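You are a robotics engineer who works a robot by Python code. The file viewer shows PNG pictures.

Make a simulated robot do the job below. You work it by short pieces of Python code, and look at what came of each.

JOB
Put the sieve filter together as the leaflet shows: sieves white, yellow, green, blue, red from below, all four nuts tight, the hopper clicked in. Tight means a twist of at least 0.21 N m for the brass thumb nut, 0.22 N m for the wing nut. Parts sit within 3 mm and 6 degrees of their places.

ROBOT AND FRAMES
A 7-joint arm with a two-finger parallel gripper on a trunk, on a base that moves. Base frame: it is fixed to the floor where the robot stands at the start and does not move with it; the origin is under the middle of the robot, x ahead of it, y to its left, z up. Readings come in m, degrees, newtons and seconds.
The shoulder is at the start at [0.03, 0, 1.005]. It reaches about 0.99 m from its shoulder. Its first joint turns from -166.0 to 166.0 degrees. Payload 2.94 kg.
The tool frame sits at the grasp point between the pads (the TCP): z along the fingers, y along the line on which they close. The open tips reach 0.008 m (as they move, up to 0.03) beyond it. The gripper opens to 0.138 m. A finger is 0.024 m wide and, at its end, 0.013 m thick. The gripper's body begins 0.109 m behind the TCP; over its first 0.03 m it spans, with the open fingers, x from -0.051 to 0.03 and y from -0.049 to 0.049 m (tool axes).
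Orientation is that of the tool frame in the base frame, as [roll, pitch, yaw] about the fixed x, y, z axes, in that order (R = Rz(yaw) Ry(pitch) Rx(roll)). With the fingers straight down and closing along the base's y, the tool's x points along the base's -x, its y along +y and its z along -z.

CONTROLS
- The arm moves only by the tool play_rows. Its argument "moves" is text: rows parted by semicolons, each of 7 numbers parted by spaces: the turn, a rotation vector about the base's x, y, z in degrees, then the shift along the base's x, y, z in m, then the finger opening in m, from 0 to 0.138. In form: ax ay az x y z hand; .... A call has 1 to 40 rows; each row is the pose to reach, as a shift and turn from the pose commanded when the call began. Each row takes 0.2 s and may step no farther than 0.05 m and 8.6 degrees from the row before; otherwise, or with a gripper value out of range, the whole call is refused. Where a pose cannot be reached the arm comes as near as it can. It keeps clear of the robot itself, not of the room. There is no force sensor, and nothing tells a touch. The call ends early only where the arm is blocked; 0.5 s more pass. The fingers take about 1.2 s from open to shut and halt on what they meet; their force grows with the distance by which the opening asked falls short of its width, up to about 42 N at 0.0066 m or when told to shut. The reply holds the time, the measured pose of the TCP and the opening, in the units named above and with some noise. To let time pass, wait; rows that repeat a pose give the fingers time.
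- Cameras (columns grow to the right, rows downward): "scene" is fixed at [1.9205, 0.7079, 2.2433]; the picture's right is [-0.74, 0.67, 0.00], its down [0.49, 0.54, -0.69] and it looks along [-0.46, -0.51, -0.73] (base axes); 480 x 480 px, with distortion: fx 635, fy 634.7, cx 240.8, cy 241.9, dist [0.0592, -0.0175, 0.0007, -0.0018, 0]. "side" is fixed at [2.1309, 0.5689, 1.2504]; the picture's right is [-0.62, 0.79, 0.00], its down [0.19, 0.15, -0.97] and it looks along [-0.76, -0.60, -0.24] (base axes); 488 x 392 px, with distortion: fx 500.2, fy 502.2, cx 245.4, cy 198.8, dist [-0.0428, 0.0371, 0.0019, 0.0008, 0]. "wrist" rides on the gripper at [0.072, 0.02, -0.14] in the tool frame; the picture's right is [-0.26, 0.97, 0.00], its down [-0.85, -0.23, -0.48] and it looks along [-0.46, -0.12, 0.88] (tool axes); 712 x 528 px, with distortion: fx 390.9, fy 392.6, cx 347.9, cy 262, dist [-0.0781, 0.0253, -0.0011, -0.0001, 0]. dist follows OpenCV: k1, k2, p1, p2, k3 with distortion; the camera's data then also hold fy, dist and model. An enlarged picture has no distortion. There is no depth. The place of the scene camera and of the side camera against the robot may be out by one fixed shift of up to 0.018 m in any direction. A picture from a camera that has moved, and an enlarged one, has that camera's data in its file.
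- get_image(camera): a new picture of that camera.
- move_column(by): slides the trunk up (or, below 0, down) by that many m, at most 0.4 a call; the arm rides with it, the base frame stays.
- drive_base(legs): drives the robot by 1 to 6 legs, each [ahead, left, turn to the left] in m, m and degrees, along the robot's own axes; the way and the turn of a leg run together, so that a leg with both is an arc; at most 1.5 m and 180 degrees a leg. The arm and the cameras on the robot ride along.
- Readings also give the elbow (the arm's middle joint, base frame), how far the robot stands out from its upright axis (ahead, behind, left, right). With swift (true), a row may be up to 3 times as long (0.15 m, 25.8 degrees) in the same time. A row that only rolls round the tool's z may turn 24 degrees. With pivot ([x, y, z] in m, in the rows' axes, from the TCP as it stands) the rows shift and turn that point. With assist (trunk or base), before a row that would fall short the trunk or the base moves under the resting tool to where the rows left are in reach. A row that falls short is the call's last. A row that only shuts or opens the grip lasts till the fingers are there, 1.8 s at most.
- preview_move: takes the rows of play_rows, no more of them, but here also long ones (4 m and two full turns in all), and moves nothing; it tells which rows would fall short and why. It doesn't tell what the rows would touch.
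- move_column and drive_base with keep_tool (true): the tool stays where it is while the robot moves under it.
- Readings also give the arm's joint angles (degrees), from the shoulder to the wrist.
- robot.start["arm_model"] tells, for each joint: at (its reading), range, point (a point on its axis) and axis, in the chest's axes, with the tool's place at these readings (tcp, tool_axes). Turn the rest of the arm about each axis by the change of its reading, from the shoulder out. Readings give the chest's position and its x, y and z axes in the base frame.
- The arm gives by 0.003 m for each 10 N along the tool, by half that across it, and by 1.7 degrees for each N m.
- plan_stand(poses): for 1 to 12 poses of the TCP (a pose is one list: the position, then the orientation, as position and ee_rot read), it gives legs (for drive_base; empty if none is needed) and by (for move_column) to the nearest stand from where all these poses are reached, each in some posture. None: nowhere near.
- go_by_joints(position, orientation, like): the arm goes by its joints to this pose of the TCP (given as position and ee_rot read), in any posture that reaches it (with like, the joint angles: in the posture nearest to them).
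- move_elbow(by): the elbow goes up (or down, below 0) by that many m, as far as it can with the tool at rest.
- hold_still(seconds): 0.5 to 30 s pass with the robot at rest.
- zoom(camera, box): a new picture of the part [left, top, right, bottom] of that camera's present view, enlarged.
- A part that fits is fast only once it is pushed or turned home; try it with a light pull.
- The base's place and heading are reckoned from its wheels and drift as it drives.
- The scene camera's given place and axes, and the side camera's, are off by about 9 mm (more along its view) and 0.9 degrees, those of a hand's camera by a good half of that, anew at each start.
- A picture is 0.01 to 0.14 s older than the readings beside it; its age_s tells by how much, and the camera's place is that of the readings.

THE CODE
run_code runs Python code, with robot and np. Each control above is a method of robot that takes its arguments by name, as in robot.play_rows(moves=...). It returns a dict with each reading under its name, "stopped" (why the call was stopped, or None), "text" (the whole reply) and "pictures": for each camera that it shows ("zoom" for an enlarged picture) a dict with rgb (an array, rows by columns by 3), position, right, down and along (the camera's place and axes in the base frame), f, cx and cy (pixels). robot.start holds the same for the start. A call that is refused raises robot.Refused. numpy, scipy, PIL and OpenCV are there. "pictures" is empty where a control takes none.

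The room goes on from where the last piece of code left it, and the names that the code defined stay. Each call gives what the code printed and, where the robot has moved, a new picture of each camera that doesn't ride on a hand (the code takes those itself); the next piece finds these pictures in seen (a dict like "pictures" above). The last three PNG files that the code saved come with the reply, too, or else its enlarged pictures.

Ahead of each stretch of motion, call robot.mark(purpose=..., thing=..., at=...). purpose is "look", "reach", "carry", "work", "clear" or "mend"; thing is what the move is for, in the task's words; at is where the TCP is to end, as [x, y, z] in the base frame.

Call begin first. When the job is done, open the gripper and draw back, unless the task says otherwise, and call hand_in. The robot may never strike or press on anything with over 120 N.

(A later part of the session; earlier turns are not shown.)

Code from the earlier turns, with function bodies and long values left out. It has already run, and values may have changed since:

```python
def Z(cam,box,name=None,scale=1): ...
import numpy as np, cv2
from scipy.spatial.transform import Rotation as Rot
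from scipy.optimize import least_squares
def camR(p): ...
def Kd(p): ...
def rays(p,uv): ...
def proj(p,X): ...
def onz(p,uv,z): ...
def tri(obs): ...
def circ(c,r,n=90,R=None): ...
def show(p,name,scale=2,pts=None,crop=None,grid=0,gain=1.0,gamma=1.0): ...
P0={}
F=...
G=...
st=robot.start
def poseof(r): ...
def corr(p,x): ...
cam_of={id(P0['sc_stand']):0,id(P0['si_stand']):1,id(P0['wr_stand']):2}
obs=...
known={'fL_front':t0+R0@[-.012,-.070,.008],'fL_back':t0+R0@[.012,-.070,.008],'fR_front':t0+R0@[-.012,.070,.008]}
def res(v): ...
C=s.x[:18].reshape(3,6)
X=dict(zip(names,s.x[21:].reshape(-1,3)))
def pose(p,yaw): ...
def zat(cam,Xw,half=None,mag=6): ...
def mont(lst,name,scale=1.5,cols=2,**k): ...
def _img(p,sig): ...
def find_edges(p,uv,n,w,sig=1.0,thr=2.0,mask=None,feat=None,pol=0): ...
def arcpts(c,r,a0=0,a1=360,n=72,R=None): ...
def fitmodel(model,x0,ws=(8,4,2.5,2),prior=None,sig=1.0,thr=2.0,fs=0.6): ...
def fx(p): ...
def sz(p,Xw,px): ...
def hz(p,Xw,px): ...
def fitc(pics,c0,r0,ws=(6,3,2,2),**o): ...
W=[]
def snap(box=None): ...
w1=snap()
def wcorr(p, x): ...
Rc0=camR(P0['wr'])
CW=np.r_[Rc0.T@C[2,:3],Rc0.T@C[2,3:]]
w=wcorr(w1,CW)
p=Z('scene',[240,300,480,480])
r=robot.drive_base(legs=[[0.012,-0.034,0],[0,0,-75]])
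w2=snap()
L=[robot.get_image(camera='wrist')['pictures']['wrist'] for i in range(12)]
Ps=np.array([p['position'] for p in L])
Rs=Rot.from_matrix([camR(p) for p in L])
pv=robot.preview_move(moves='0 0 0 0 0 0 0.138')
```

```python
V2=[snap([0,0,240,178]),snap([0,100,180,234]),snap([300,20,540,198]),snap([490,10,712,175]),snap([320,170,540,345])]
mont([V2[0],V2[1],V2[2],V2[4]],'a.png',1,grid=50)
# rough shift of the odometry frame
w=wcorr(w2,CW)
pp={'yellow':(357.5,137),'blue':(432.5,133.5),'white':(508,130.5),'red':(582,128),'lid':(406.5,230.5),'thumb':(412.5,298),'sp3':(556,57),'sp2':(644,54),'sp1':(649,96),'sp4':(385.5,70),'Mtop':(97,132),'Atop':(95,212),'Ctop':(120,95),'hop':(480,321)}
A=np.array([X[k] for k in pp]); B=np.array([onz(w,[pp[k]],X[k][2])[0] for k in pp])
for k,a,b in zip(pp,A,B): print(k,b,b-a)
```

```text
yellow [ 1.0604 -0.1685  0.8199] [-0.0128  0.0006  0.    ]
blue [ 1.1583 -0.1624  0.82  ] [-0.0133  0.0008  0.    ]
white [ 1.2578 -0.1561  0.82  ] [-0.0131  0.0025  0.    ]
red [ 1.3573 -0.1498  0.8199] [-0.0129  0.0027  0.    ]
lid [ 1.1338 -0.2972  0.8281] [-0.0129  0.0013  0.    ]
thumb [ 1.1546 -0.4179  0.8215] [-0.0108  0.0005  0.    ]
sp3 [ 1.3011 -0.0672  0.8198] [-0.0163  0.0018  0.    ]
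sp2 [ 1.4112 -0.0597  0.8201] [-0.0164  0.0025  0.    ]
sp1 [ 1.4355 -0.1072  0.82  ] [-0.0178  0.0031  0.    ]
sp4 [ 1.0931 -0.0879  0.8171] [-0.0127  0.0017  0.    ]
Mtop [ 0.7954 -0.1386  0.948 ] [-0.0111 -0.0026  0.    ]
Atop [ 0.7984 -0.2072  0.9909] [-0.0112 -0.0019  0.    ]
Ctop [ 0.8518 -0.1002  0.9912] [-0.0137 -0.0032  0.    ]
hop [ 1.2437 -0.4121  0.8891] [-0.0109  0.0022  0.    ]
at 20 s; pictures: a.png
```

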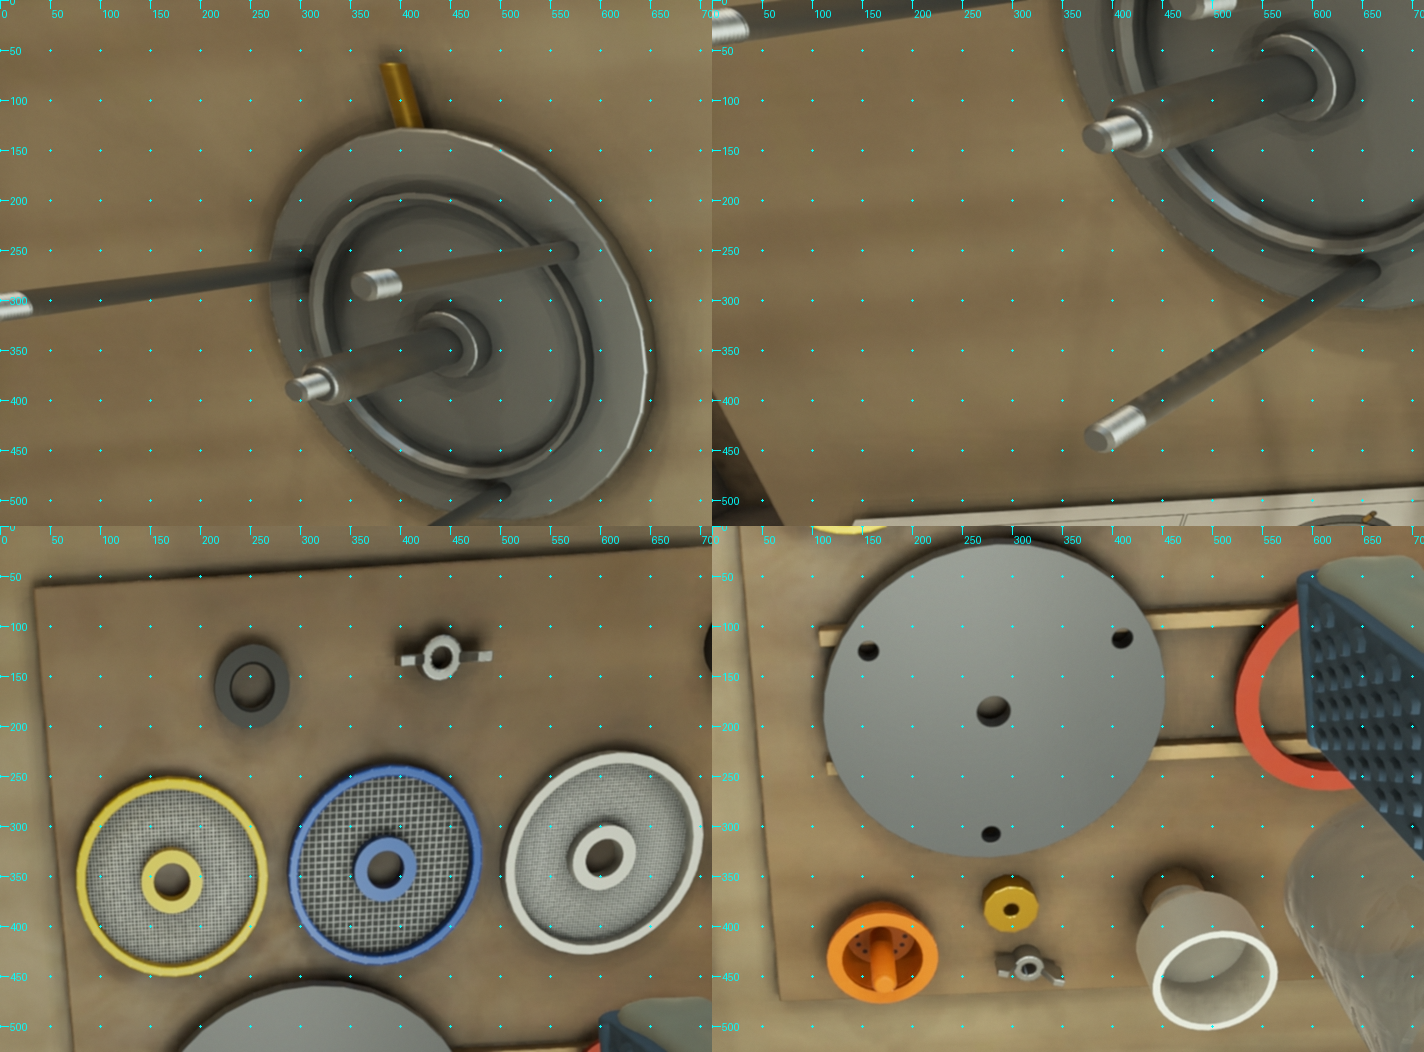

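```python
src=r'''
def coarse(p,P_T,rng=14,sig=1.2):
    im=_img(p,sig); H,W=im.shape[:2]
    if '_g' not in p: p['_g']=np.gradient(im,axis=(0,1))
    gy,gx=p['_g']
    uv=[];nn=[]
    for P,T in P_T:
        u=proj(p,P); t=proj(p,P+T*1e-4)-u; t/=np.linalg.norm(t,axis=1,keepdims=True); uv.append(u); nn.append(np.c_[t[:,1],-t[:,0]])
    uv=np.vstack(uv); nn=np.vstack(nn)
    d=np.arange(-rng,rng+1); DX,DY=np.meshgrid(d,d)
    U=np.clip(np.round(uv[:,0][None,None]+DX[...,None]).astype(int),0,W-1); V=np.clip(np.round(uv[:,1][None,None]+DY[...,None]).astype(int),0,H-1)
    g=np.linalg.norm(gx[V,U]*nn[:,0][:,None]+gy[V,U]*nn[:,1][:,None],axis=-1)
    sc=np.sqrt(g).mean(-1); j,i=np.unravel_index(np.argmax(sc),sc.shape)
    return np.array([d[i],d[j]],float)
def cen(p,X0,radii,rng=14,R=None,ws=(2.5,2,1.5),rsd=0.0003,mask=None):
    X0=np.array(X0,float)
    if rng>0:
        off=coarse(p,[arcpts(X0,r,n=48,R=R) for r in radii],rng)
        X0=onz(p,proj(p,X0)+off,X0[2])[0]
    m=lambda x:[(p,*arcpts([x[0],x[1],X0[2]],r,n=60,R=R),{'mask':mask}) for r in x[2:]]
    x,i=fitmodel(m,np.r_[X0[:2],radii],ws,prior=lambda x:(x[2:]-np.array(radii))/rsd)
    Xc=np.array([x[0],x[1],X0[2]]); i['r']=x[2:]; i['X']=Xc
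    return proj(p,Xc)[0],i
def inview(p,Xw,m=15):
    Xw=np.array(Xw,float)
    d=(Xw-p['position'])@np.array(p['along'])
    if d<0.03: return False
    Xc=(Xw-p['position'])@camR(p)
    if np.hypot(Xc[0],Xc[1])/Xc[2]>1.4: return False
    u,v=proj(p,Xw)[0]; H,W=p['rgb'].shape[:2]
    return m<u<W-m and m<v<H-m
'''
open('lib2.py','w').write(src); exec(src)
RAD={'yellow':[.0083,.0141],'blue':[.0083,.0141],'white':[.0083,.0141],'red':[.0083,.0141],'green':[.0083,.0141],
'lid':[.008,.0833],'lhA':[.005],'lhB':[.005],'lhC':[.005],'thumb':[.0038],'hop':[.0265,.0303],'redring':[.0446,.0556],'black':[.0487,.0554],
'sp1':[.0097,.016],'sp2':[.0097,.016],'sp3':[.0097,.016],'sp4':[.0097,.016],'wn1':[.0043],'wn2':[.0043],'wn3':[.0043],'basket':[.021,.0295]}
Xs={k:np.array(v) for k,v in X.items()}
Xs['lid']=np.array([1.1458,-0.2986,0.8269])
for k,uv in {'lhA':(145,166),'lhB':(375,210),'lhC':(198.5,341.5)}.items(): Xs[k]=onz(fx(P0['sc_lid']),[uv],0.8269)[0]
Xs['wn3']=onz(fx(P0['sc_hop']),[(230,238.5)],0.8205)[0]
Xs['basket']=onz(fx(P0['sc_hop']),[(374,160)],0.834)[0]
Xs['thumb']=onz(fx(P0['sc_hop']),[(299,267)],0.8205)[0]
for k,uv,pc in [('sp4',(388,176),'si_blue')]: pass
for k in ['sp1','sp2','sp3','sp4','wn1','wn2']:
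    a,b=G[k]; Xs[k]=onz(fx(P0['sc_all']),[np.array(a)/2.5-0.3],0.8195 if k[0]=='s' else 0.8205)[0]
OBS=[]  # name, group, raw pic, uv, sigma
def addobs(k,g,raw,pc,X0,rng=10,sig=0.5,**kw):
    uv,i=cen(pc,X0,RAD[k],rng,**kw)
    ok=i['inl']>0.6 and i['n']>30*len(RAD[k])
    print(k,g,i['X'],i['r'],i['n'],round(i['inl'],2),'' if ok else 'REJ')
    if ok: OBS.append((k,g,raw,uv,sig))
    return i
for k,key in [('yellow','yellow'),('blue','blue'),('white','white'),('red','red'),('green','green'),('lid','lid'),('lhA','lid'),('lhB','lid'),('lhC','lid'),('thumb','hop'),('hop','hop'),('basket','hop'),('wn3','hop'),('redring','redring'),('black','black'),('sp1','wn1'),('sp2','wn1'),('wn1','wn1'),('sp3','white'),('sp4','yellow'),('wn2','blue')]:
    for g,pre in (('scene','sc_'),('side','si_')):
        raw=P0[pre+key]; addobs(k,g,raw,fx(raw),Xs[k],rng=6 if g=='scene' else 5)
sh=np.array([-0.013,0.001,0])
for k in RAD:
    for raw in V2[2:]:
        pc=wcorr(raw,CW)
        if inview(pc,Xs[k]+sh,25) and k not in('redring','black','green'): addobs(k,'w',raw,pc,Xs[k]+sh,rng=10)
```

```text
yellow scene [ 1.0737 -0.1689  0.8199] [0.0084 0.0141] 107 1.0 
yellow side [ 1.073  -0.1688  0.8199] [0.0084 0.0141] 109 1.0 
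blue scene [ 1.1718 -0.1631  0.82  ] [0.0084 0.0142] 112 0.99 
blue side [ 1.1711 -0.1632  0.82  ] [0.0085 0.014 ] 106 0.98 
white scene [ 1.2712 -0.1576  0.82  ] [0.0084 0.0142] 109 1.0 
white side [ 1.2706 -0.1574  0.82  ] [0.0084 0.0141] 111 1.0 
red scene [ 1.3706 -0.1522  0.8199] [0.0084 0.0142] 109 0.99 
red side [ 1.3697 -0.1522  0.8199] [0.0085 0.0141] 109 1.0 
green scene [ 1.4867 -0.3946  0.8199] [0.0084 0.0141] 108 1.0 
green side [ 1.4856 -0.3945  0.8199] [0.0085 0.0141] 112 1.0 
lid scene [ 1.1459 -0.2988  0.8269] [0.0081 0.0832] 105 1.0 
lid side [ 1.1455 -0.2982  0.8269] [0.0081 0.0832] 114 0.99 
lhA scene [ 1.1496 -0.3682  0.8269] [0.0048] 58 1.0 
lhA side [ 1.1491 -0.3677  0.8269] [0.0048] 54 1.0 
lhB scene [ 1.084  -0.2675  0.8269] [0.0049] 51 1.0 
lhB side [ 1.0835 -0.267   0.8269] [0.0048] 56 1.0 
lhC scene [ 1.204  -0.2608  0.8269] [0.0049] 58 1.0 
lhC side [ 1.2037 -0.2602  0.8269] [0.0049] 57 1.0 
thumb scene [ 1.1647 -0.4196  0.8205] [0.0041] 53 1.0 
thumb side [ 1.1634 -0.4198  0.8205] [0.0039] 49 1.0 
hop scene [ 1.2552 -0.4151  0.8891] [0.0264 0.0302] 113 1.0 
hop side [ 1.2561 -0.4135  0.8891] [0.0263 0.0302] 112 1.0 
basket scene [ 1.0957 -0.4429  0.834 ] [0.0219 0.0302] 107 0.98 
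basket side [ 1.0969 -0.441   0.834 ] [0.0218 0.0301] 105 0.98 
wn3 scene [ 1.1786 -0.4592  0.8205] [0.0042] 57 0.98 
wn3 side [ 1.1826 -0.4512  0.8205] [0.0036] 52 0.96 
redring scene [ 1.3179 -0.2868  0.8259] [0.0447 0.0556] 112 1.0 
redring side [ 1.3156 -0.2882  0.8259] [0.0446 0.0555] 116 1.0 
black scene [ 1.4478 -0.2762  0.82  ] [0.0487 0.0554] 100 0.97 
black side [ 1.4459 -0.2771  0.82  ] [0.0488 0.0554] 109 0.99 
sp1 scene [ 1.4535 -0.1106  0.8195] [0.0098 0.0161] 114 0.98 
sp1 side [ 1.4545 -0.1091  0.8195] [0.0096 0.016 ] 114 0.99 
sp2 scene [ 1.4279 -0.0623  0.8195] [0.0098 0.0161] 112 1.0 
sp2 side [ 1.429  -0.061   0.8195] [0.0097 0.016 ] 112 1.0 
wn1 scene [ 1.4953 -0.1594  0.8205] [0.0043] 51 1.0 
wn1 side [ 1.4951 -0.1588  0.8205] [0.0043] 52 0.96 
sp3 scene [ 1.3175 -0.0684  0.8195] [0.0097 0.0161] 112 0.96 
sp3 side [ 1.3194 -0.0669  0.8195] [0.0097 0.016 ] 114 0.98 
sp4 scene [ 1.108  -0.0871  0.8195] [0.0097 0.016 ] 114 0.98 
sp4 side [ 1.1106 -0.0854  0.8195] [0.0096 0.016 ] 109 0.96 
wn2 scene [ 1.1867 -0.0764  0.8205] [0.0044] 46 1.0 
wn2 side [ 1.1871 -0.0751  0.8205] [0.0037] 54 0.98 
yellow w [ 1.0608 -0.1698  0.8199] [0.0083 0.0142] 111 1.0 
blue w [ 1.1587 -0.1632  0.82  ] [0.0083 0.0142] 104 1.0 
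white w [ 1.2581 -0.1569  0.82  ] [0.0083 0.0142] 107 1.0 
white w [ 1.2581 -0.1568  0.82  ] [0.0083 0.0142] 115 1.0 
red w [ 1.3577 -0.1504  0.8199] [0.0084 0.0142] 107 0.99 
lid w [ 1.1344 -0.2988  0.8269] [0.0082 0.0831] 115 0.99 
lhA w [ 1.1389 -0.3683  0.8269] [0.0047] 58 1.0 
lhB w [ 1.0722 -0.2681  0.8269] [0.0048] 43 1.0 
lhC w [ 1.1922 -0.2604  0.8269] [0.0048] 46 0.98 
thumb w [ 1.155  -0.4193  0.8205] [0.0039] 46 1.0 
hop w [ 1.2445 -0.4144  0.8891] [0.0264 0.0303] 117 1.0 
sp1 w [ 1.4383 -0.109   0.8195] [0.0097 0.016 ] 105 0.93 
sp2 w [ 1.4121 -0.0612  0.8195] [0.0097 0.016 ] 110 0.95 
sp3 w [ 1.3019 -0.0683  0.8195] [0.0098 0.016 ] 117 1.0 
sp4 w [ 1.0931 -0.0887  0.8195] [0.0097 0.016 ] 110 0.98 
wn1 w [ 1.4818 -0.1568  0.8205] [0.004] 52 1.0 
wn2 w [ 1.1721 -0.0766  0.8205] [0.0042] 47 1.0 
wn3 w [ 1.1684 -0.4589  0.8205] [0.004] 53 1.0 
basket w [ 1.0852 -0.4432  0.834 ] [0.0218 0.0302] 100 0.96
at 20 s; pictures: none, as the robot has not moved
```

```python
src=r'''
# ---- tool pose from the wrist camera's data
_p=robot.start['pictures']['wrist']; R_ct=np.diag([-1.,1,-1]).T@camR(_p); t_ct=np.array([0.0724,0.0196,-0.140])
def toolof(p):
    R=camR(p)@R_ct.T
    return np.array(p['position'])-R@t_ct,R
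def now():
    return toolof(robot.get_image(camera='wrist')['pictures']['wrist'])
def Rz(d): return Rot.from_euler('z',d,degrees=True).as_matrix()
def Rt(psi,tilt=0):
    # camera side toward psi; tilt>0: fingers point away from the camera side
    return Rz(psi)@Rot.from_euler('y',tilt,degrees=True).as_matrix()@np.diag([1.,-1,-1])
def yawof(R): return np.degrees(np.arctan2(R[0,1],-R[1,1]))
def ang(Ra,Rb): return np.degrees(Rot.from_matrix(Rb@Ra.T).as_rotvec())
GRIP=[0.138]
def plan(wps,start=None,acc=0.012,wmax=8.0):
    """wps: dicts p,R,g,v (m/row),b (blend radius at this point), gat (fraction of segment where g changes)"""
    t0,R0=start if start is not None else now()
    P=[t0];Rr=[R0];Gs=[GRIP[0]];V=[];B=[0];GA=[]
    for w in wps:
        P.append(np.array(w.get('p',P[-1]),float));Rr.append(w.get('R',Rr[-1]));Gs.append(w.get('g',Gs[-1]));V.append(w.get('v',0.042));B.append(w.get('b',0.04));GA.append(w.get('gat',0))
    n=len(wps); Ls=[np.linalg.norm(P[i+1]-P[i]) for i in range(n)]
    def lin(s):
        i=min(int(s),n-1); f=s-i
        return P[i]+(P[i+1]-P[i])*f
    S=np.linspace(0,n,n*200+1); X=np.array([lin(s) for s in S])
    for i in range(1,n):
        if B[i]<=0 or Ls[i-1]<1e-5 or Ls[i]<1e-5: continue
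        fa=min(0.5,B[i]/Ls[i-1]); fb=min(0.5,B[i]/Ls[i]); a=lin(i-fa); c=lin(i+fb)
        m=(S>=i-fa)&(S<=i+fb); u=np.where(S[m]<i,0.5*(S[m]-(i-fa))/fa,0.5+0.5*(S[m]-i)/fb)[:,None]
        X[m]=(1-u)**2*a+2*u*(1-u)*P[i]+u**2*c
    idx=np.minimum(S.astype(int),n-1); fr=S-idx
    rv=np.array([Rot.from_matrix(Rr[i+1]@Rr[i].T).as_rotvec() for i in range(n)])
    Q=Rot.from_rotvec(rv[idx]*fr[:,None])*Rot.from_matrix(np.array(Rr)[idx])
    dp=np.linalg.norm(np.diff(X,axis=0),axis=1); da=np.degrees((Q[1:]*Q[:-1].inv()).magnitude())
    ds=np.maximum(np.maximum(dp,da*0.042/wmax),1e-9)
    vl=np.minimum(0.042,np.array(V)[idx[:-1]]*ds/np.maximum(dp,1e-12))
    v=np.r_[0.004,np.minimum(vl[1:],vl[:-1]),0.0015]; v[0]=min(v[0],vl[0]); v[-1]=min(v[-1],vl[-1])
    for k in range(len(ds)): v[k+1]=min(v[k+1],np.sqrt(v[k]**2+2*acc*ds[k]))
    for k in range(len(ds)-1,-1,-1): v[k]=min(v[k],np.sqrt(v[k+1]**2+2*acc*ds[k]))
    T=np.r_[0,np.cumsum(2*ds/(v[1:]+v[:-1]))]; N=max(1,int(np.ceil(T[-1]-0.05)))
    out=[]
    for tt in np.linspace(0,T[-1],N+1)[1:]:
        s=np.interp(tt,T,S); i=min(int(s),n-1); f=s-i
        x=np.array([np.interp(s,S,X[:,k]) for k in range(3)]); R=Rot.from_rotvec(rv[i]*f).as_matrix()@Rr[i]
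        out.append((x,R,Gs[i+1] if f>=GA[i] else Gs[i]))
    return (t0,R0),out
def rowtext(s0,out):
    t0,R0=s0
    return '; '.join('%.3f %.3f %.3f %.5f %.5f %.5f %.4f'%(*ang(R0,R),*(x-t0),g) for x,R,g in out)
LAST={}
def play(s0,out,**kw):
    for k in range(0,len(out),40):
        part=out[k:k+40]
        r=robot.play_rows(moves=rowtext(s0,part),**kw); LAST['r']=r; GRIP[0]=part[-1][2]
        if r['stopped']: print('STOPPED',r['stopped']); break
        s0=part[-1][:2]
    return r
def rep(r=None):
    r=r or LAST['r']; t,R=now()
    print('t',r['t'],'tcp',t,'yaw %.2f'%yawof(R),'z-axis',R[:,2],'gap',r['finger_gap'],'q',r['joint angles'],'chest z',r['chest position'][2])
    extra=r['text'].split('chest axes')[-1].split('\n')[1:]
    if extra: print(extra)
def prev(s0,out):
    sub=out if len(out)<=40 else [out[i] for i in np.linspace(0,len(out)-1,40).astype(int)]
    return robot.preview_move(moves=rowtext(s0,sub))['text']
def go(wps,start=None,force=False,acc=0.012,**kw):
    s0,out=plan(wps,start,acc)
    tx=prev(s0,out)
    if not tx.startswith('every row is in reach') and not force:
        print('NOT MOVED:',tx); raise RuntimeError('unreachable')
    r=play(s0,out,**kw); rep(r); return r
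def grip(g):
    r=robot.play_rows(moves='0 0 0 0 0 0 %.4f'%g); GRIP[0]=g; LAST['r']=r; rep(r); return r
def mark(purpose,thing,at): robot.mark(purpose=purpose,thing=thing,at=[float(a) for a in at])
'''
open('lib3.py','w').write(src); exec(src)
print(now(), Rt(93,10))
# manual observations
for k,o in F.items():
    if k in('Atop','Btop','Ctop','Mtop','Abot','Cbot','noz'):
        for p,uv in o: OBS.append((k,['scene','side','w0'][cam_of[id(p)]],p,np.array(uv,float)-0.25,1.2))
OBS+=[('Ctop','w',V2[0],np.array([364,285.]),1.5),('Mtop','w',V2[0],np.array([294,390.]),1.5),('Mtop','w',V2[1],np.array([383,137.]),1.5),('Atop','w',V2[1],np.array([386,440.]),1.5)]
pc=corr(P0['wr_stand'],C[2]); addobs('yellow','w0',P0['wr_stand'],pc,Xs['yellow'],rng=8); addobs('lhB','w0',P0['wr_stand'],pc,Xs['lhB'],rng=8)
for k,o in [(k,o) for (k,*o) in obs if k.startswith('f')]:
    OBS.append((k,['scene','side','w0'][o[0]],o[1],o[2],1.5))
for k in ('c1','c2','c3'):
    a,b=G[k]; OBS.append((k,'scene',P0['sc_all'],np.array(a)/2.5-0.3,0.8)); OBS.append((k,'side',P0['si_all'],np.array(b)/3-0.33,0.8))
src=r'''
def odo(p,o):
    q=dict(p); R=Rz(np.degrees(o[2])); c=np.array([1.0,0,0])
    q['position']=R@(np.array(p['position'])-c)+c+[o[0],o[1],0]; q['right'],q['down'],q['along']=(R@camR(p)).T
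    return q
CAL=np.zeros(21)
def cal(p,g=None,v=None):
    v=CAL if v is None else v
    if g is None:
        g='scene' if p['position'][2]>2 else 'side' if p['position'][0]>2 else 'w'
    if g=='scene': return corr(odo(p,v[18:21]),v[0:6])
    if g=='side': return corr(odo(p,v[18:21]),v[6:12])
    q=wcorr(p,v[12:18])
    return odo(q,v[18:21]) if g=='w0' else q
def BA(extra=None,verbose=True):
    global CAL,XW
    from collections import Counter
    cnt=Counter(o[0] for o in OBS); names=sorted(k for k in cnt if cnt[k]>1); O=[o for o in OBS if o[0] in names]
    pics={}
    for o in O: pics.setdefault(id(o[2]),(o[2],o[1],[],[],[])); q=pics[id(o[2])]; q[2].append(names.index(o[0])); q[3].append(o[3]); q[4].append(o[4])
    pics=[({k:v for k,v in q[0].items() if k in('position','right','down','along','f','fy','cx','cy','dist')},)+q[1:] for q in pics.values()]
    X0=np.array([tri([(cal(o[2],o[1]),o[3]) for o in O if o[0]==k])[0] for k in names])
    def res(v):
        Xa=v[21:].reshape(-1,3); X=dict(zip(names,Xa)); r=[]
        for p,g,ii,uv,sg in pics: r.append(((proj(cal(p,g,v),Xa[ii])-np.array(uv))/np.array(sg)[:,None]).ravel())
        r+= [v[0:3]/0.01,v[3:6]/np.radians(0.55),v[6:9]/0.01,v[9:12]/np.radians(0.55),v[12:15]/0.0035,v[15:18]/np.radians(0.35),v[18:20]/0.03,v[20:21]/0.03]
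        Ro=Rz(np.degrees(v[20])); c=np.array([1.,0,0])
        for k,x in known.items(): r.append((X[k]-(Ro@(x-c)+c+[v[18],v[19],0]))/0.0012)
        for grp in (['yellow','blue','white','red','green'],['sp1','sp2','sp3','sp4'],['lid','lhA','lhB','lhC'],['Atop','Btop','Ctop'],['c1','c2','c3']):
            z=np.array([X[k][2] for k in grp if k in X]); r.append((z-z.mean())/0.00015)
        for a,b in [('Atop','Abot'),('Ctop','Cbot')]: r.append((X[a][:2]-X[b][:2])/0.0005)
        if extra: r.append(extra(v,X))
        return np.concatenate(r)
    s=least_squares(res,np.r_[CAL,X0.ravel()],loss='soft_l1',x_scale='jac')
    CAL=s.x[:21]; XW=dict(zip(names,s.x[21:].reshape(-1,3)))
    sd=np.sqrt(np.diag(np.linalg.inv(s.jac.T@s.jac)))
    if verbose:
        print('cost',s.cost,len(s.fun)-len(s.x)); print('CW mm',CAL[12:15]*1e3,sd[12:15]*1e3,'deg',np.degrees(CAL[15:18]),np.degrees(sd[15:18])); print('fixed',CAL[:12],'odo',CAL[18:])
        bad=[(o[0],o[1],np.round(proj(cal(o[2],o[1]),XW[o[0]])[0]-o[3],1)) for o in O if np.linalg.norm(proj(cal(o[2],o[1]),XW[o[0]])[0]-o[3])>3*o[4]]
        print('bad',bad)
    return s
'''
open('lib4.py','w').write(src); exec(src)
CAL=np.r_[C[0],C[1],CW,-0.013,0.001,0]
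s=BA()
for k,v in XW.items(): print(k,v)
```

```text
(array([ 1.0423, -0.1416,  1.2087]), array([[-0.2684,  0.9633,  0.0035],
       [ 0.9633,  0.2684, -0.0012],
       [-0.0021,  0.003 , -1.    ]])) [[-0.0515  0.9986  0.0091]
 [ 0.9835  0.0523 -0.1734]
 [-0.1736  0.     -0.9848]]
yellow w0 [ 1.0733 -0.1695  0.8199] [0.0079 0.0141] 103 0.99 
lhB w0 [ 1.0835 -0.2682  0.8269] [0.0041] 46 0.98 
cost 30.70032194705179 132
CW mm [ 4.9783 -1.7558  5.7597] [0.9352 0.7987 1.3737] deg [-0.1877 -0.0439 -0.3794] [0.06   0.1211 0.1933]
fixed [-0.0083 -0.0048 -0.0025  0.0057  0.005  -0.0056  0.0222  0.0043 -0.0019  0.0059  0.0028 -0.001 ] odo [-0.0136 -0.001   0.0103]
bad [('wn3', 'side', array([-4.1, -2. ])), ('Cbot', 'w0', array([-0.1, -6.4]))]
Abot [ 0.7971 -0.2086  0.8166]
Atop [ 0.7974 -0.2086  0.9906]
Btop [ 0.7302 -0.1087  0.9906]
Cbot [ 0.8515 -0.0998  0.818 ]
Ctop [ 0.8512 -0.1001  0.9907]
Mtop [ 0.7929 -0.139   0.9476]
basket [ 1.085  -0.4436  0.8322]
black [ 1.4358 -0.2724  0.8197]
blue [ 1.1582 -0.1628  0.8189]
c1 [ 1.4982 -0.0213  0.8046]
c2 [ 1.5279 -0.4612  0.8046]
c3 [ 0.9994 -0.054   0.8046]
fL_back [ 0.409  -0.2489  1.0606]
fL_front [ 0.4327 -0.2484  1.0607]
fR_front [ 0.4316 -0.1081  1.0606]
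green [ 1.4758 -0.3908  0.8189]
hop [ 1.2443 -0.4143  0.8875]
lhA [ 1.1384 -0.3679  0.8259]
lhB [ 1.0716 -0.2679  0.8259]
lhC [ 1.1916 -0.26    0.8258]
lid [ 1.1339 -0.2985  0.8258]
noz [ 0.7852 -0.0312  0.8081]
red [ 1.3569 -0.1498  0.8189]
redring [ 1.3063 -0.2842  0.8259]
sp1 [ 1.4387 -0.1084  0.8167]
sp2 [ 1.4125 -0.0604  0.8167]
sp3 [ 1.3021 -0.0676  0.8167]
sp4 [ 1.0925 -0.0884  0.8167]
thumb [ 1.1545 -0.4185  0.82  ]
white [ 1.2575 -0.1563  0.8189]
wn1 [ 1.4816 -0.1562  0.8187]
wn2 [ 1.1716 -0.0761  0.8187]
wn3 [ 1.1679 -0.4594  0.8178]
yellow [ 1.0601 -0.1695  0.8189]
at 20 s; pictures: none, as the robot has not moved
```

```python
for p in (robot.start['pictures']['wrist'],P0['wr'],P0['wr_stand'],w1,w2,L[0],V2[0],V2[4],snap()):
    t,R=toolof(p); print(t,round(yawof(R),2),R[:,2],p['age_s'])
t,R=now()
def tryreach(p,Rg):
    s0,out=plan([dict(p=p,R=Rg)]); return prev(s0,out[-1:])
for nm,psi,dz in [('green',120,0.02),('thumb',95,0.02),('wn3',95,0.02),('basket',90,0.04),('hop',100,0.0)]:
    for tl in (0,5,10,15,20):
        tx=tryreach(XW[nm]+[0,0,dz],Rt(psi,tl))
        if tx.startswith('every'): print(nm,'ok at',tl); break
        elif tl==0: print(nm,tx)
```

```text
[ 0.4316 -0.1718  1.0681] 180.0 [-0. -0. -1.] 0.022
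[ 0.4316 -0.1718  1.0681] 180.0 [-0. -0. -1.] 0.022
[ 0.4316 -0.1718  1.0681] 180.0 [-0. -0. -1.] 0.022
[1.5123 0.1838 1.2086] 179.97 [ 0.0002  0.0003 -1.    ] 0.03
[ 1.0423 -0.1416  1.2087] 105.57 [ 0.0035 -0.0012 -1.    ] 0.027
[ 1.0423 -0.1416  1.2087] 105.57 [ 0.0035 -0.0012 -1.    ] 0.027
[ 1.0423 -0.1416  1.2087] 105.57 [ 0.0035 -0.0012 -1.    ] 0.027
[ 1.0423 -0.1416  1.2087] 105.57 [ 0.0035 -0.0012 -1.    ] 0.027
[ 1.0423 -0.1416  1.2087] 105.57 [ 0.0035 -0.0012 -1.    ] 0.027
green would fall short: row 1 (row 1: the arm is stretched; short by 0.097 m and 2.0 degrees; no clear posture reaches the last pose from here; it does with the base 0.2 m ahead and 0.0 to the left; it does with the tool turned by [-26.0, -15.0, 0.0] degrees about the base axes; with assist the robot looks for a place from which the rows are in reach)
green ok at 15
thumb ok at 0
wn3 would fall short: row 1 (row 1: the arm is stretched; short by 0.062 m and 1.0 degrees; no clear posture reaches the last pose from here; it does with the base 0.1 m ahead and 0.0 to the left; it does with the tool turned by [-30.0, -3.0, 0.0] degrees about the base axes; with assist the robot looks for a place from which the rows are in reach)
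wn3 ok at 10
basket would fall short: row 1 (row 1: the arm is stretched; short by 0.034 m and 1.0 degrees; no clear posture reaches the last pose from here; it does with the base 0.1 m ahead and 0.0 to the left; it does with the tool turned by [-21.0, -21.0, 0.0] degrees about the base axes; with assist the robot looks for a place from which the rows are in reach)
basket ok at 5
hop would fall short: row 1 (row 1: the arm is stretched; short by 0.012 m and 0.0 degrees; no clear posture reaches the last pose from here; it does with the base 0.1 m ahead and 0.0 to the left; it does with the tool turned by [-15.0, -3.0, 0.0] degrees about the base axes; with assist the robot looks for a place from which the rows are in reach)
hop ok at 5
at 20 s; pictures: scene, side
```

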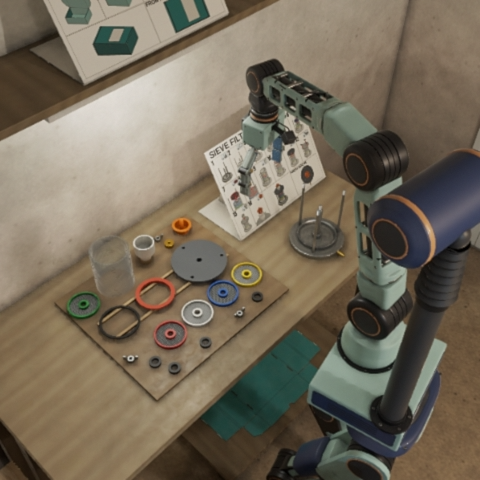

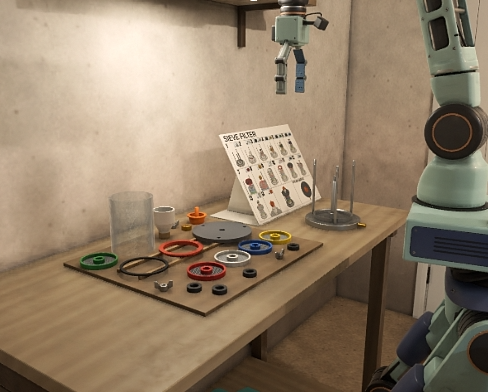

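```python
b=XW['black']
mark('reach','black seal',[b[0],b[1],0.83])
go([dict(p=[1.41,-0.235,1.03],R=Rt(160),g=0.124,b=0.08),dict(p=[b[0],b[1],0.915],R=Rt(168))])
w3=snap(); t,R=now()
show(cal(w3),'a.png',2,grid=50,pts=[circ(b,0.0555),circ(XW['green'],0.044),circ(XW['red'],0.044),circ(XW['redring'],0.0555),np.array([[sx*.012,sy*.062,.014] for sx in(1,-1) for sy in (1,-1)])@R.T+t])
p=zat('side',t+[0.013,0,0.03],mag=3); show(cal(p),'b.png',2,grid=50,pts=[np.array([[sx*.012,sy*.062,.014] for sx in(1,-1) for sy in (1,-1)])@R.T+t]); S3=p
```

```text
t 23.6 tcp [ 1.438  -0.2723  0.9136] yaw 168.18 z-axis [-0.0021  0.001  -1.    ] gap 0.1241 q [-12.3, 59.0, 6.4, 55.9, -6.1, 65.6, -44.3] chest z 1.1447
at 24 s; pictures: scene, side, a.png, b.png
```

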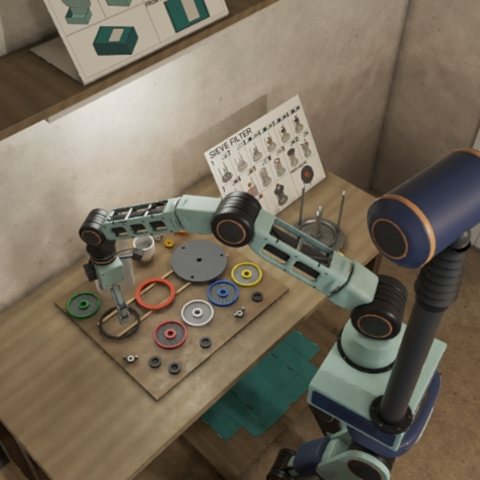

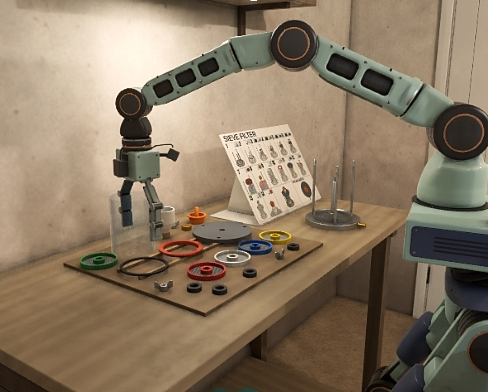

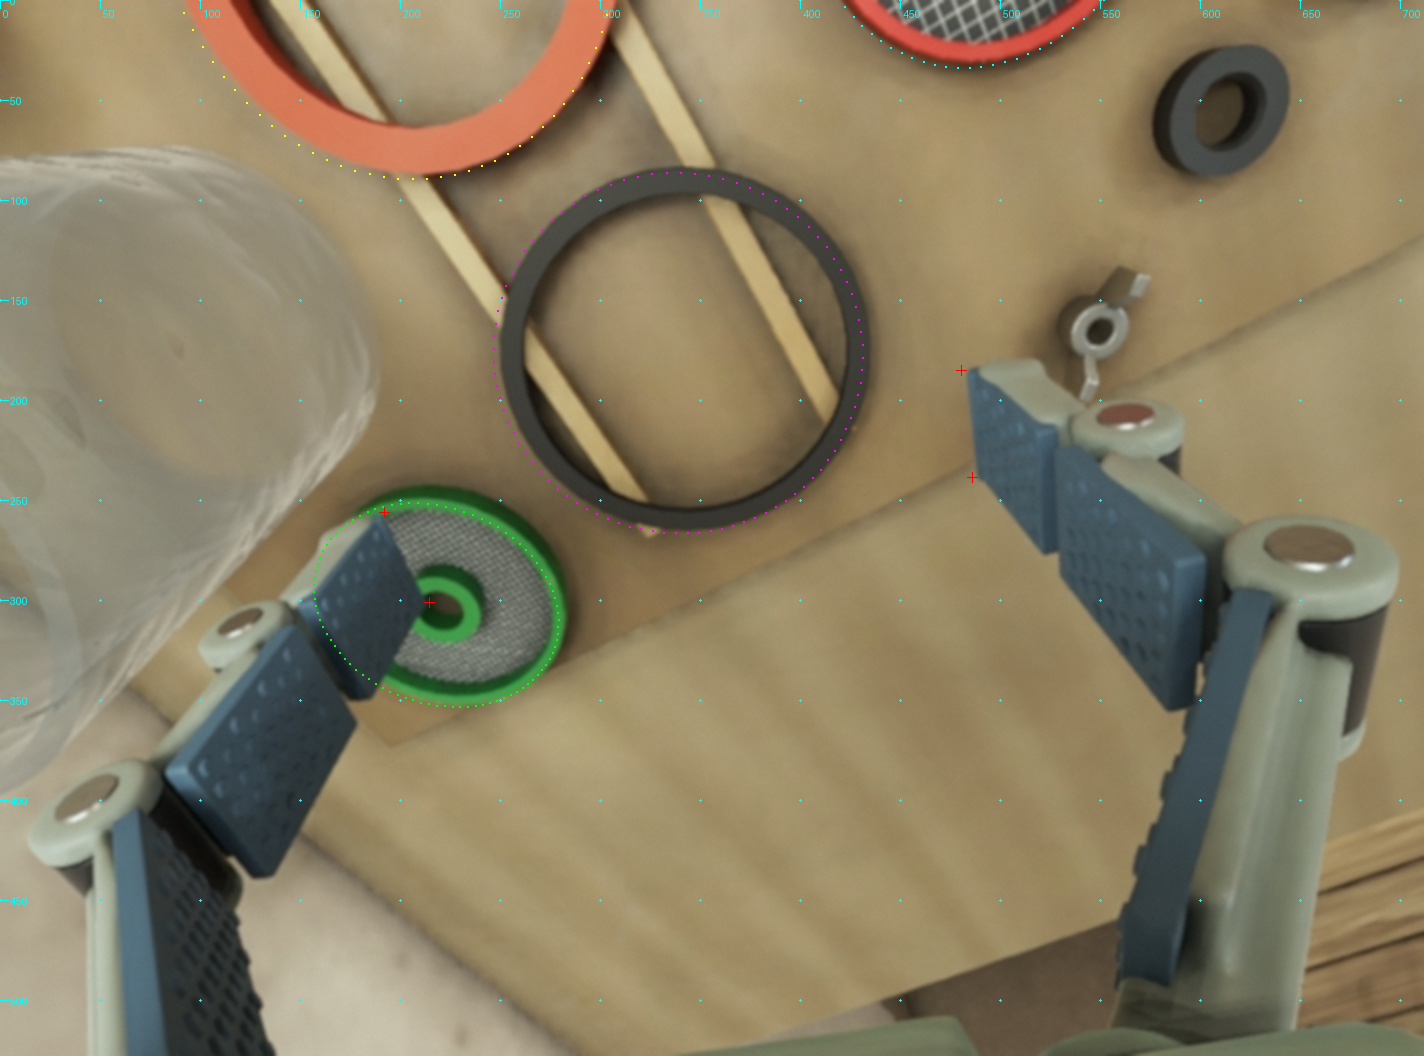

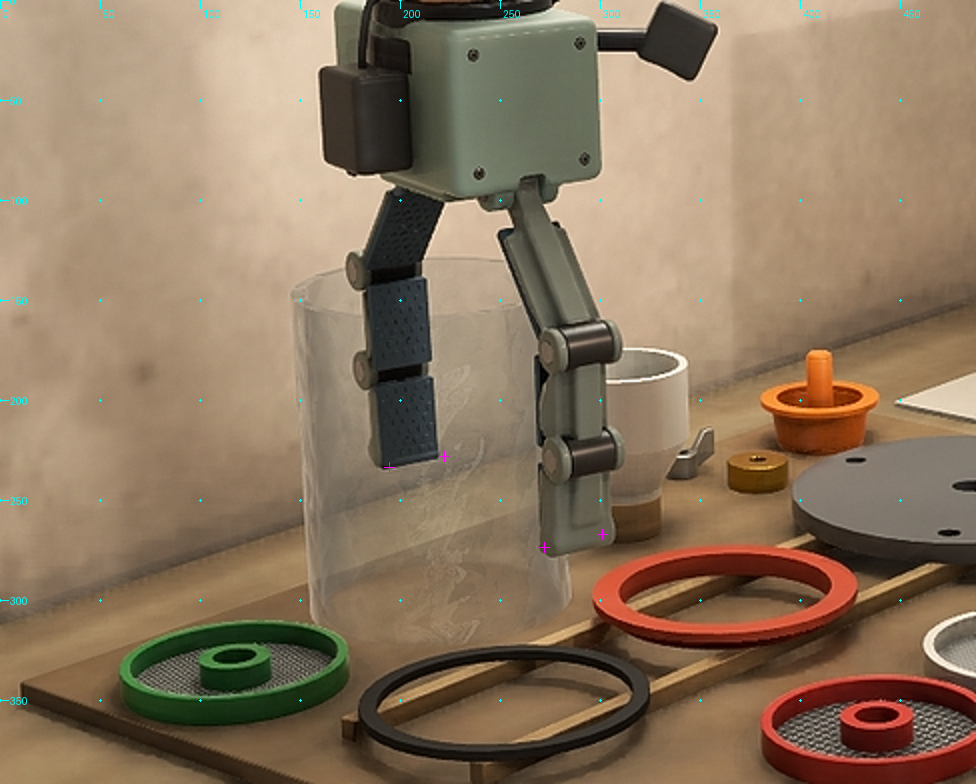

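```python
src=r'''
PN={}   # per-pose noise corrections (world shift, world rotvec about the TCP)
def pkey(p): return tuple(np.round(np.r_[p['position'],p['along']],4))
def pcorr(p,e):
    t,_=toolof(p); Rr=Rot.from_rotvec(e[3:]).as_matrix(); q=dict(p)
    q['position']=Rr@(np.array(p['position'])-t)+t+e[:3]; q['right'],q['down'],q['along']=(Rr@camR(p)).T
    return q
def cal(p,g=None,v=None,pn=None):
    v=CAL if v is None else v
    if g is None:
        g='scene' if p['position'][2]>2 else 'side' if p['position'][0]>2 else 'w'
    if g=='scene': return corr(odo(p,v[18:21]),v[0:6])
    if g=='side': return corr(odo(p,v[18:21]),v[6:12])
    e=(PN if pn is None else pn).get(pkey(p))
    q=wcorr(p if e is None else pcorr(p,e),v[12:18])
    return odo(q,v[18:21]) if g=='w0' else q
def tool(p,pn=None):
    e=(PN if pn is None else pn).get(pkey(p))
    return toolof(p if e is None else pcorr(p,e))
def intool(p,v=None):
    # the picture's camera in the tool frame
    v=CAL if v is None else v
    q=dict(p); q['position']=t_ct.copy(); q['right'],q['down'],q['along']=R_ct.T
    return wcorr(q,v[12:18])
def slim(p): return {k:v for k,v in p.items() if k in('position','right','down','along','f','fy','cx','cy','dist')}
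TOBS=[]  # (wrist pic of that pose, gap id, gap, sx, sy, pic, uv, sigma): pad tip corners
SP,SR=0.0007,np.radians(0.12)
def BA(verbose=True):
    global CAL,XW,PN,TIPZ,PADX
    from collections import Counter
    cnt=Counter(o[0] for o in OBS); names=sorted(k for k in cnt if cnt[k]>1); O=[o for o in OBS if o[0] in names]
    pics={}
    for o in O: pics.setdefault(id(o[2]),(slim(o[2]),o[1],[],[],[])); q=pics[id(o[2])]; q[2].append(names.index(o[0])); q[3].append(o[3]); q[4].append(o[4])
    pics=list(pics.values())
    keys=sorted({pkey(q[0]) for q in pics if q[1][0]=='w'}|{pkey(o[0]) for o in TOBS})
    gids=sorted({o[1] for o in TOBS})
    X0=np.array([XW[k] if k in XW else tri([(cal(o[2],o[1]),o[3]) for o in O if o[0]==k])[0] for k in names])
    nk=len(keys); ng=len(gids); o1=21+6*nk; o2=o1+ng+2
    TO=[(slim(o[0]),)+tuple(o[1:5])+(slim(o[5]),)+tuple(o[6:]) for o in TOBS]
    def res(v):
        pn=dict(zip(keys,v[21:o1].reshape(-1,6))); tz=dict(zip(gids,v[o1:o1+ng])); hw,dy=v[o1+ng:o2]
        Xa=v[o2:].reshape(-1,3); X=dict(zip(names,Xa)); r=[]
        for p,g,ii,uv,sg in pics: r.append(((proj(cal(p,g,v,pn),Xa[ii])-np.array(uv))/np.array(sg)[:,None]).ravel())
        for wp,gid,gap,sx,sy,p,uv,sg in TO:
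            xt=np.array([sx*hw,sy*(gap/2+dy),tz[gid]])
            if p['position'][0]>1.8:
                t,R=tool(wp,pn); Xq=t+R@xt
                if wp['position'][0]<0.4: Xq=Rz(np.degrees(v[20]))@(Xq-[1,0,0])+[1+v[18],v[19],0]
                r.append((proj(cal(p,None,v),Xq)[0]-uv)/sg)
            else: r.append((proj(intool(p,v),xt)[0]-uv)/sg)
        r+= [v[0:3]/0.01,v[3:6]/np.radians(0.55),v[6:9]/0.01,v[9:12]/np.radians(0.55),v[12:15]/0.0035,v[15:18]/np.radians(0.35),v[18:20]/0.03,v[20:21]/0.03]
        r.append((v[21:o1].reshape(-1,6)/np.array([SP]*3+[SR]*3)).ravel())
        r.append(np.array([(hw-0.012)/0.0005,(dy-0.0005)/0.0007]))
        if 138 in tz: r.append(np.array([(tz[138]-0.008)/0.0004]))
        for grp in (['yellow','blue','white','red','green'],['sp1','sp2','sp3','sp4'],['lid','lhA','lhB','lhC'],['Atop','Btop','Ctop'],['c1','c2','c3'],['wn1','wn2','wn3']):
            z=np.array([X[k][2] for k in grp if k in X]); r.append((z-z.mean())/0.00015)
        for a,b in [('Atop','Abot')]: r.append((X[a][:2]-X[b][:2])/0.0005)
        return np.concatenate(r)
    v0=np.r_[CAL,np.concatenate([PN.get(k,np.zeros(6)) for k in keys]),[TIPZ.get(g,0.015) for g in gids],PADX,X0.ravel()]
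    s=least_squares(res,v0,loss='soft_l1',x_scale='jac',max_nfev=15); v=s.x
    CAL=v[:21]; XW.update(dict(zip(names,v[o2:].reshape(-1,3)))); PN.update(dict(zip(keys,v[21:o1].reshape(-1,6)))); TIPZ=dict(zip(gids,v[o1:o1+ng])); PADX=v[o1+ng:o2]
    sd=np.sqrt(np.diag(np.linalg.inv(s.jac.T@s.jac)))
    if verbose:
        print('cost',s.cost,len(s.fun)-len(s.x)); print('CW mm',CAL[12:15]*1e3,sd[12:15]*1e3,'deg',np.degrees(CAL[15:18]),np.degrees(sd[15:18])); print('tipz',TIPZ,PADX)
        for k in keys: print('  pose',k[:3],np.round(PN[k][:3]*1e3,2),np.round(np.degrees(PN[k][3:]),2))
        bad=[(o[0],o[1],np.round(proj(cal(o[2],o[1]),XW[o[0]])[0]-o[3],1)) for o in O if np.linalg.norm(proj(cal(o[2],o[1]),XW[o[0]])[0]-o[3])>3*o[4]]
        print('bad',bad)
    return s
def zw(Xw,mag=3,p=None):
    # wrist zoom centred on a world point
    p=p or snap(); u,v=proj(cal(p),Xw)[0]; w,h=712/mag/2,528/mag/2
    u=np.clip(u,w,712-w); v=np.clip(v,h,528-h)
    return snap([u-w,v-h,u+w,v+h])
def zf(cam,Xw,mag=6):
    base=cal(st['pictures'][cam]); u,v=proj(base,Xw)[0]
    H,W_=st['pictures'][cam]['rgb'].shape[:2]; w,h=W_/mag/2,H/mag/2
    u=np.clip(u,w,W_-w); v=np.clip(v,h,H-h)
    return Z(cam,[int(round(u-w)),int(round(v-h)),int(round(u+w)),int(round(v+h))])
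'''
open('lib5.py','w').write(src); exec(src)
TIPZ={}; PADX=np.array([0.012,0.0005])
OBS=[o for o in OBS if not o[0].startswith('f') and o[0]!='Cbot' and not (o[0]=='wn3' and o[1]=='side')]
for k,mg in [('black',2.2),('green',4),('sp1',4),('wn1',4)]:
    p=zw(XW[k],mg,w3); addobs(k,'w',p,cal(p),XW[k],rng=16,sig=0.7)
p=snap([60,0,340,200]); addobs('redring','w',p,cal(p),XW['redring'],rng=0,sig=1.5,ws=(10,5,2,2))
t,R=now()
FL=zw(t+R@[0,-0.062,0.008],4,w3); FR=zw(t+R@[0,0.062,0.008],4,w3); FS=zf('side',t+[0,0,-0.005]); FC=zf('scene',t+[0,0,-0.005])
mont([show(FL,None,1,grid=50),show(FR,None,1,grid=50)],'a.png')
mont([show(FS,None,1.5,grid=50),show(FC,None,1.5,grid=50)],'b.png')
```

```text
black w [ 1.4356 -0.27    0.8197] [0.049  0.0557] 100 0.96 
green w [ 1.4759 -0.389   0.8189] [0.0086 0.0142] 95 0.97 
sp1 w [ 1.4381 -0.1057  0.8167] [0.0098 0.0161] 109 1.0 
wn1 w [ 1.4812 -0.1535  0.8187] [0.0044] 51 1.0 
redring w [ 1.3055 -0.2822  0.8259] [0.0448 0.0557] 46 1.0 REJ
at 24 s; pictures: a.png, b.png
```

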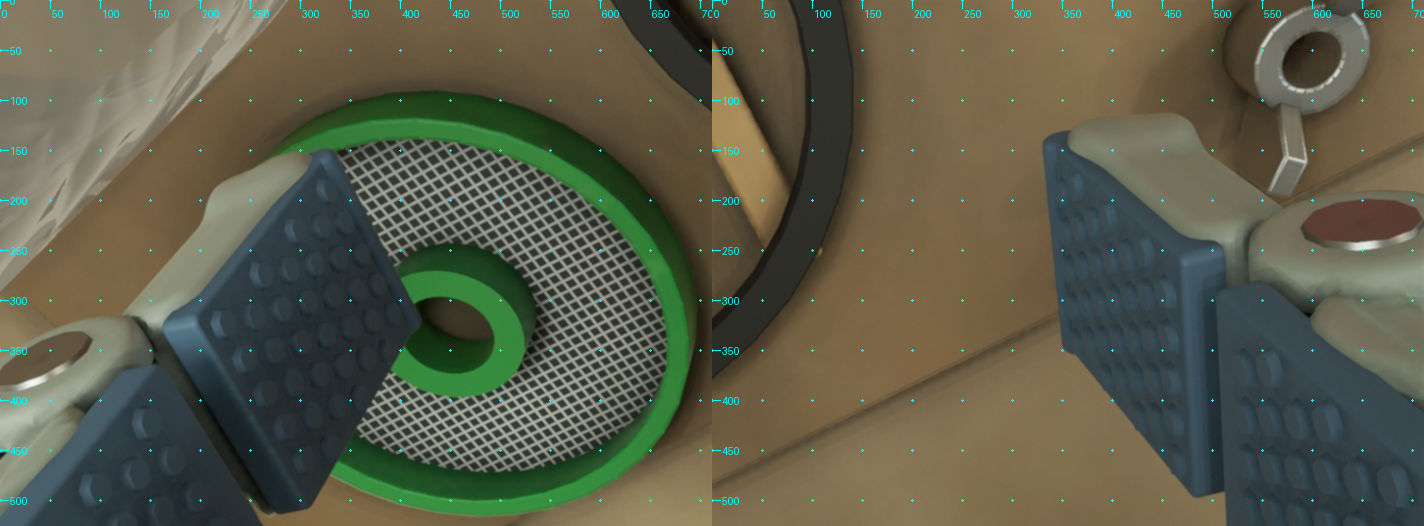

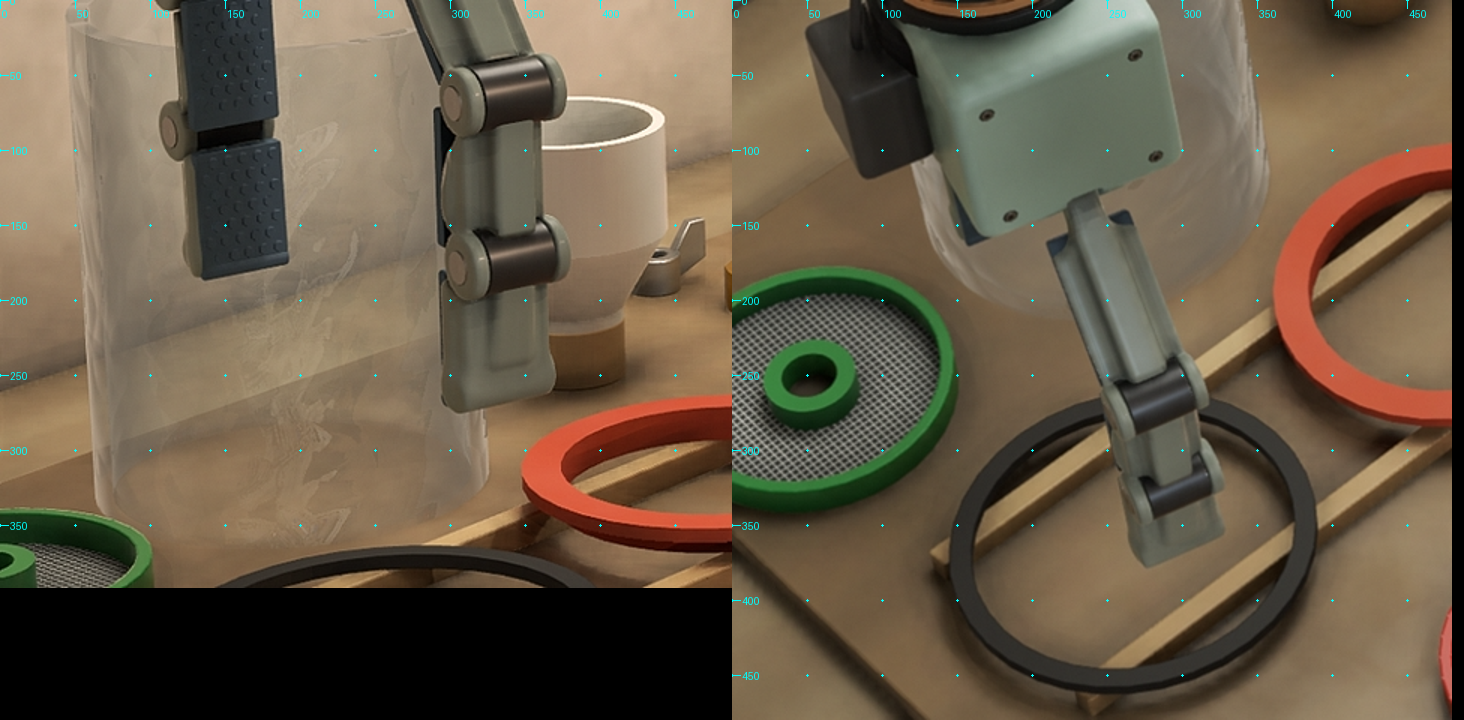

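```python
a=np.array
wp=P0['wr']
TOBS+=[(wp,138,.1381,1,-1,wp,a([169.5,269.]),.7),(wp,138,.1381,-1,-1,wp,a([194.5,313.]),.7),(wp,138,.1381,1,1,wp,a([507.3,186.]),.7),(wp,138,.1381,-1,1,wp,a([511.5,242.]),.7),
(wp,138,.1381,-1,-1,P0['si_grip'],a([134.5,351.5]),1),(wp,138,.1381,1,-1,P0['si_grip'],a([148,349.5]),1),(wp,138,.1381,-1,1,P0['si_grip'],a([311.5,365]),1),
(wp,138,.1381,-1,-1,P0['sc_grip'],a([92,315.]),1),(wp,138,.1381,1,-1,P0['sc_grip'],a([117,299.5]),1),(wp,138,.1381,-1,1,P0['sc_grip'],a([284,422.]),1)]
wp=w3
TOBS+=[(wp,124,.1241,1,-1,FL,a([335,148.]),2),(wp,124,.1241,-1,-1,FL,a([424,323.]),2),(wp,124,.1241,1,1,FR,a([330,132.]),2),(wp,124,.1241,-1,1,FR,a([351,350.]),2),
(wp,124,.1241,-1,-1,FS,a([137,186.]),1),(wp,124,.1241,1,-1,FS,a([192.5,176.]),1),(wp,124,.1241,-1,1,FS,a([294,269.]),1.5)]
s=BA()
for k in ('black','green','Mtop','Atop','Btop','Ctop','white','sp1','lid','c1'): print(k,XW[k])
print(tool(w3))
```

```text
cost 31.742106819422172 151
CW mm [ 4.885  -1.824   5.8482] [0.3979 0.5739 1.0436] deg [-0.1874 -0.045  -0.3751] [0.0923 0.1147 0.1051]
tipz {124: np.float64(0.014563055223264823), 138: np.float64(0.007377471786774514)} [0.0121 0.001 ]
  pose (np.float64(0.3592), np.float64(-0.1522), np.float64(1.2081)) [ 0.13  0.06 -0.02] [ 0.   -0.01  0.  ]
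  pose (np.float64(1.0413), np.float64(-0.0664), np.float64(1.3486)) [ 0.03 -0.01  0.08] [-0.   -0.    0.01]
  pose (np.float64(1.3714), np.float64(-0.2384), np.float64(1.0538)) [ 0.48 -2.37 -0.53] [ 0.04 -0.01 -0.1 ]
bad []
black [ 1.4359 -0.2723  0.8197]
green [ 1.4758 -0.3909  0.8189]
Mtop [ 0.7929 -0.139   0.9476]
Atop [ 0.7974 -0.2086  0.9906]
Btop [ 0.7301 -0.1087  0.9906]
Ctop [ 0.851  -0.1002  0.9906]
white [ 1.2575 -0.1563  0.8189]
sp1 [ 1.4387 -0.1083  0.8167]
lid [ 1.1339 -0.2985  0.8258]
c1 [ 1.4982 -0.0213  0.8046]
(array([ 1.4384, -0.2746,  0.9131]), array([[-0.9784,  0.2065, -0.002 ],
       [ 0.2065,  0.9784,  0.0017],
       [ 0.0023,  0.0012, -1.    ]]))
at 24 s; pictures: none, as the robot has not moved
```

```python
def tipz(g): return 0.030-0.062+np.sqrt(0.062**2-(g/2-0.021)**2)
b=XW['black']
mark('reach','black seal',[b[0],b[1],0.834])
go([dict(p=[b[0],b[1],0.86],R=Rt(168),v=0.03,b=0.01),dict(p=[b[0],b[1],0.834],v=0.012)],start=tool(w3))
w4=snap(); t,R=now()
S4=zf('side',b,4)
show(cal(w4),'a.png',1.5,pts=[circ(b,0.0555)]); show(cal(S4),'b.png',2)
p=zw(b,1.6,w4); i=addobs('black','w',p,cal(p),b,rng=12,sig=1.0); print(R.T@(i['X']-t))
```

```text
t 25.3 tcp [ 1.4339 -0.2686  0.8365] yaw 168.15 z-axis [-0.0022  0.0005 -1.    ] gap 0.1241 q [-12.3, 65.0, 6.1, 57.5, -6.7, 57.8, -44.0] chest z 1.1447
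black w [ 1.4354 -0.2701  0.8197] [0.0486 0.0555] 54 0.91 REJ
[-0.0018 -0.0012  0.0168]
at 25 s; pictures: scene, side, a.png, b.png
```

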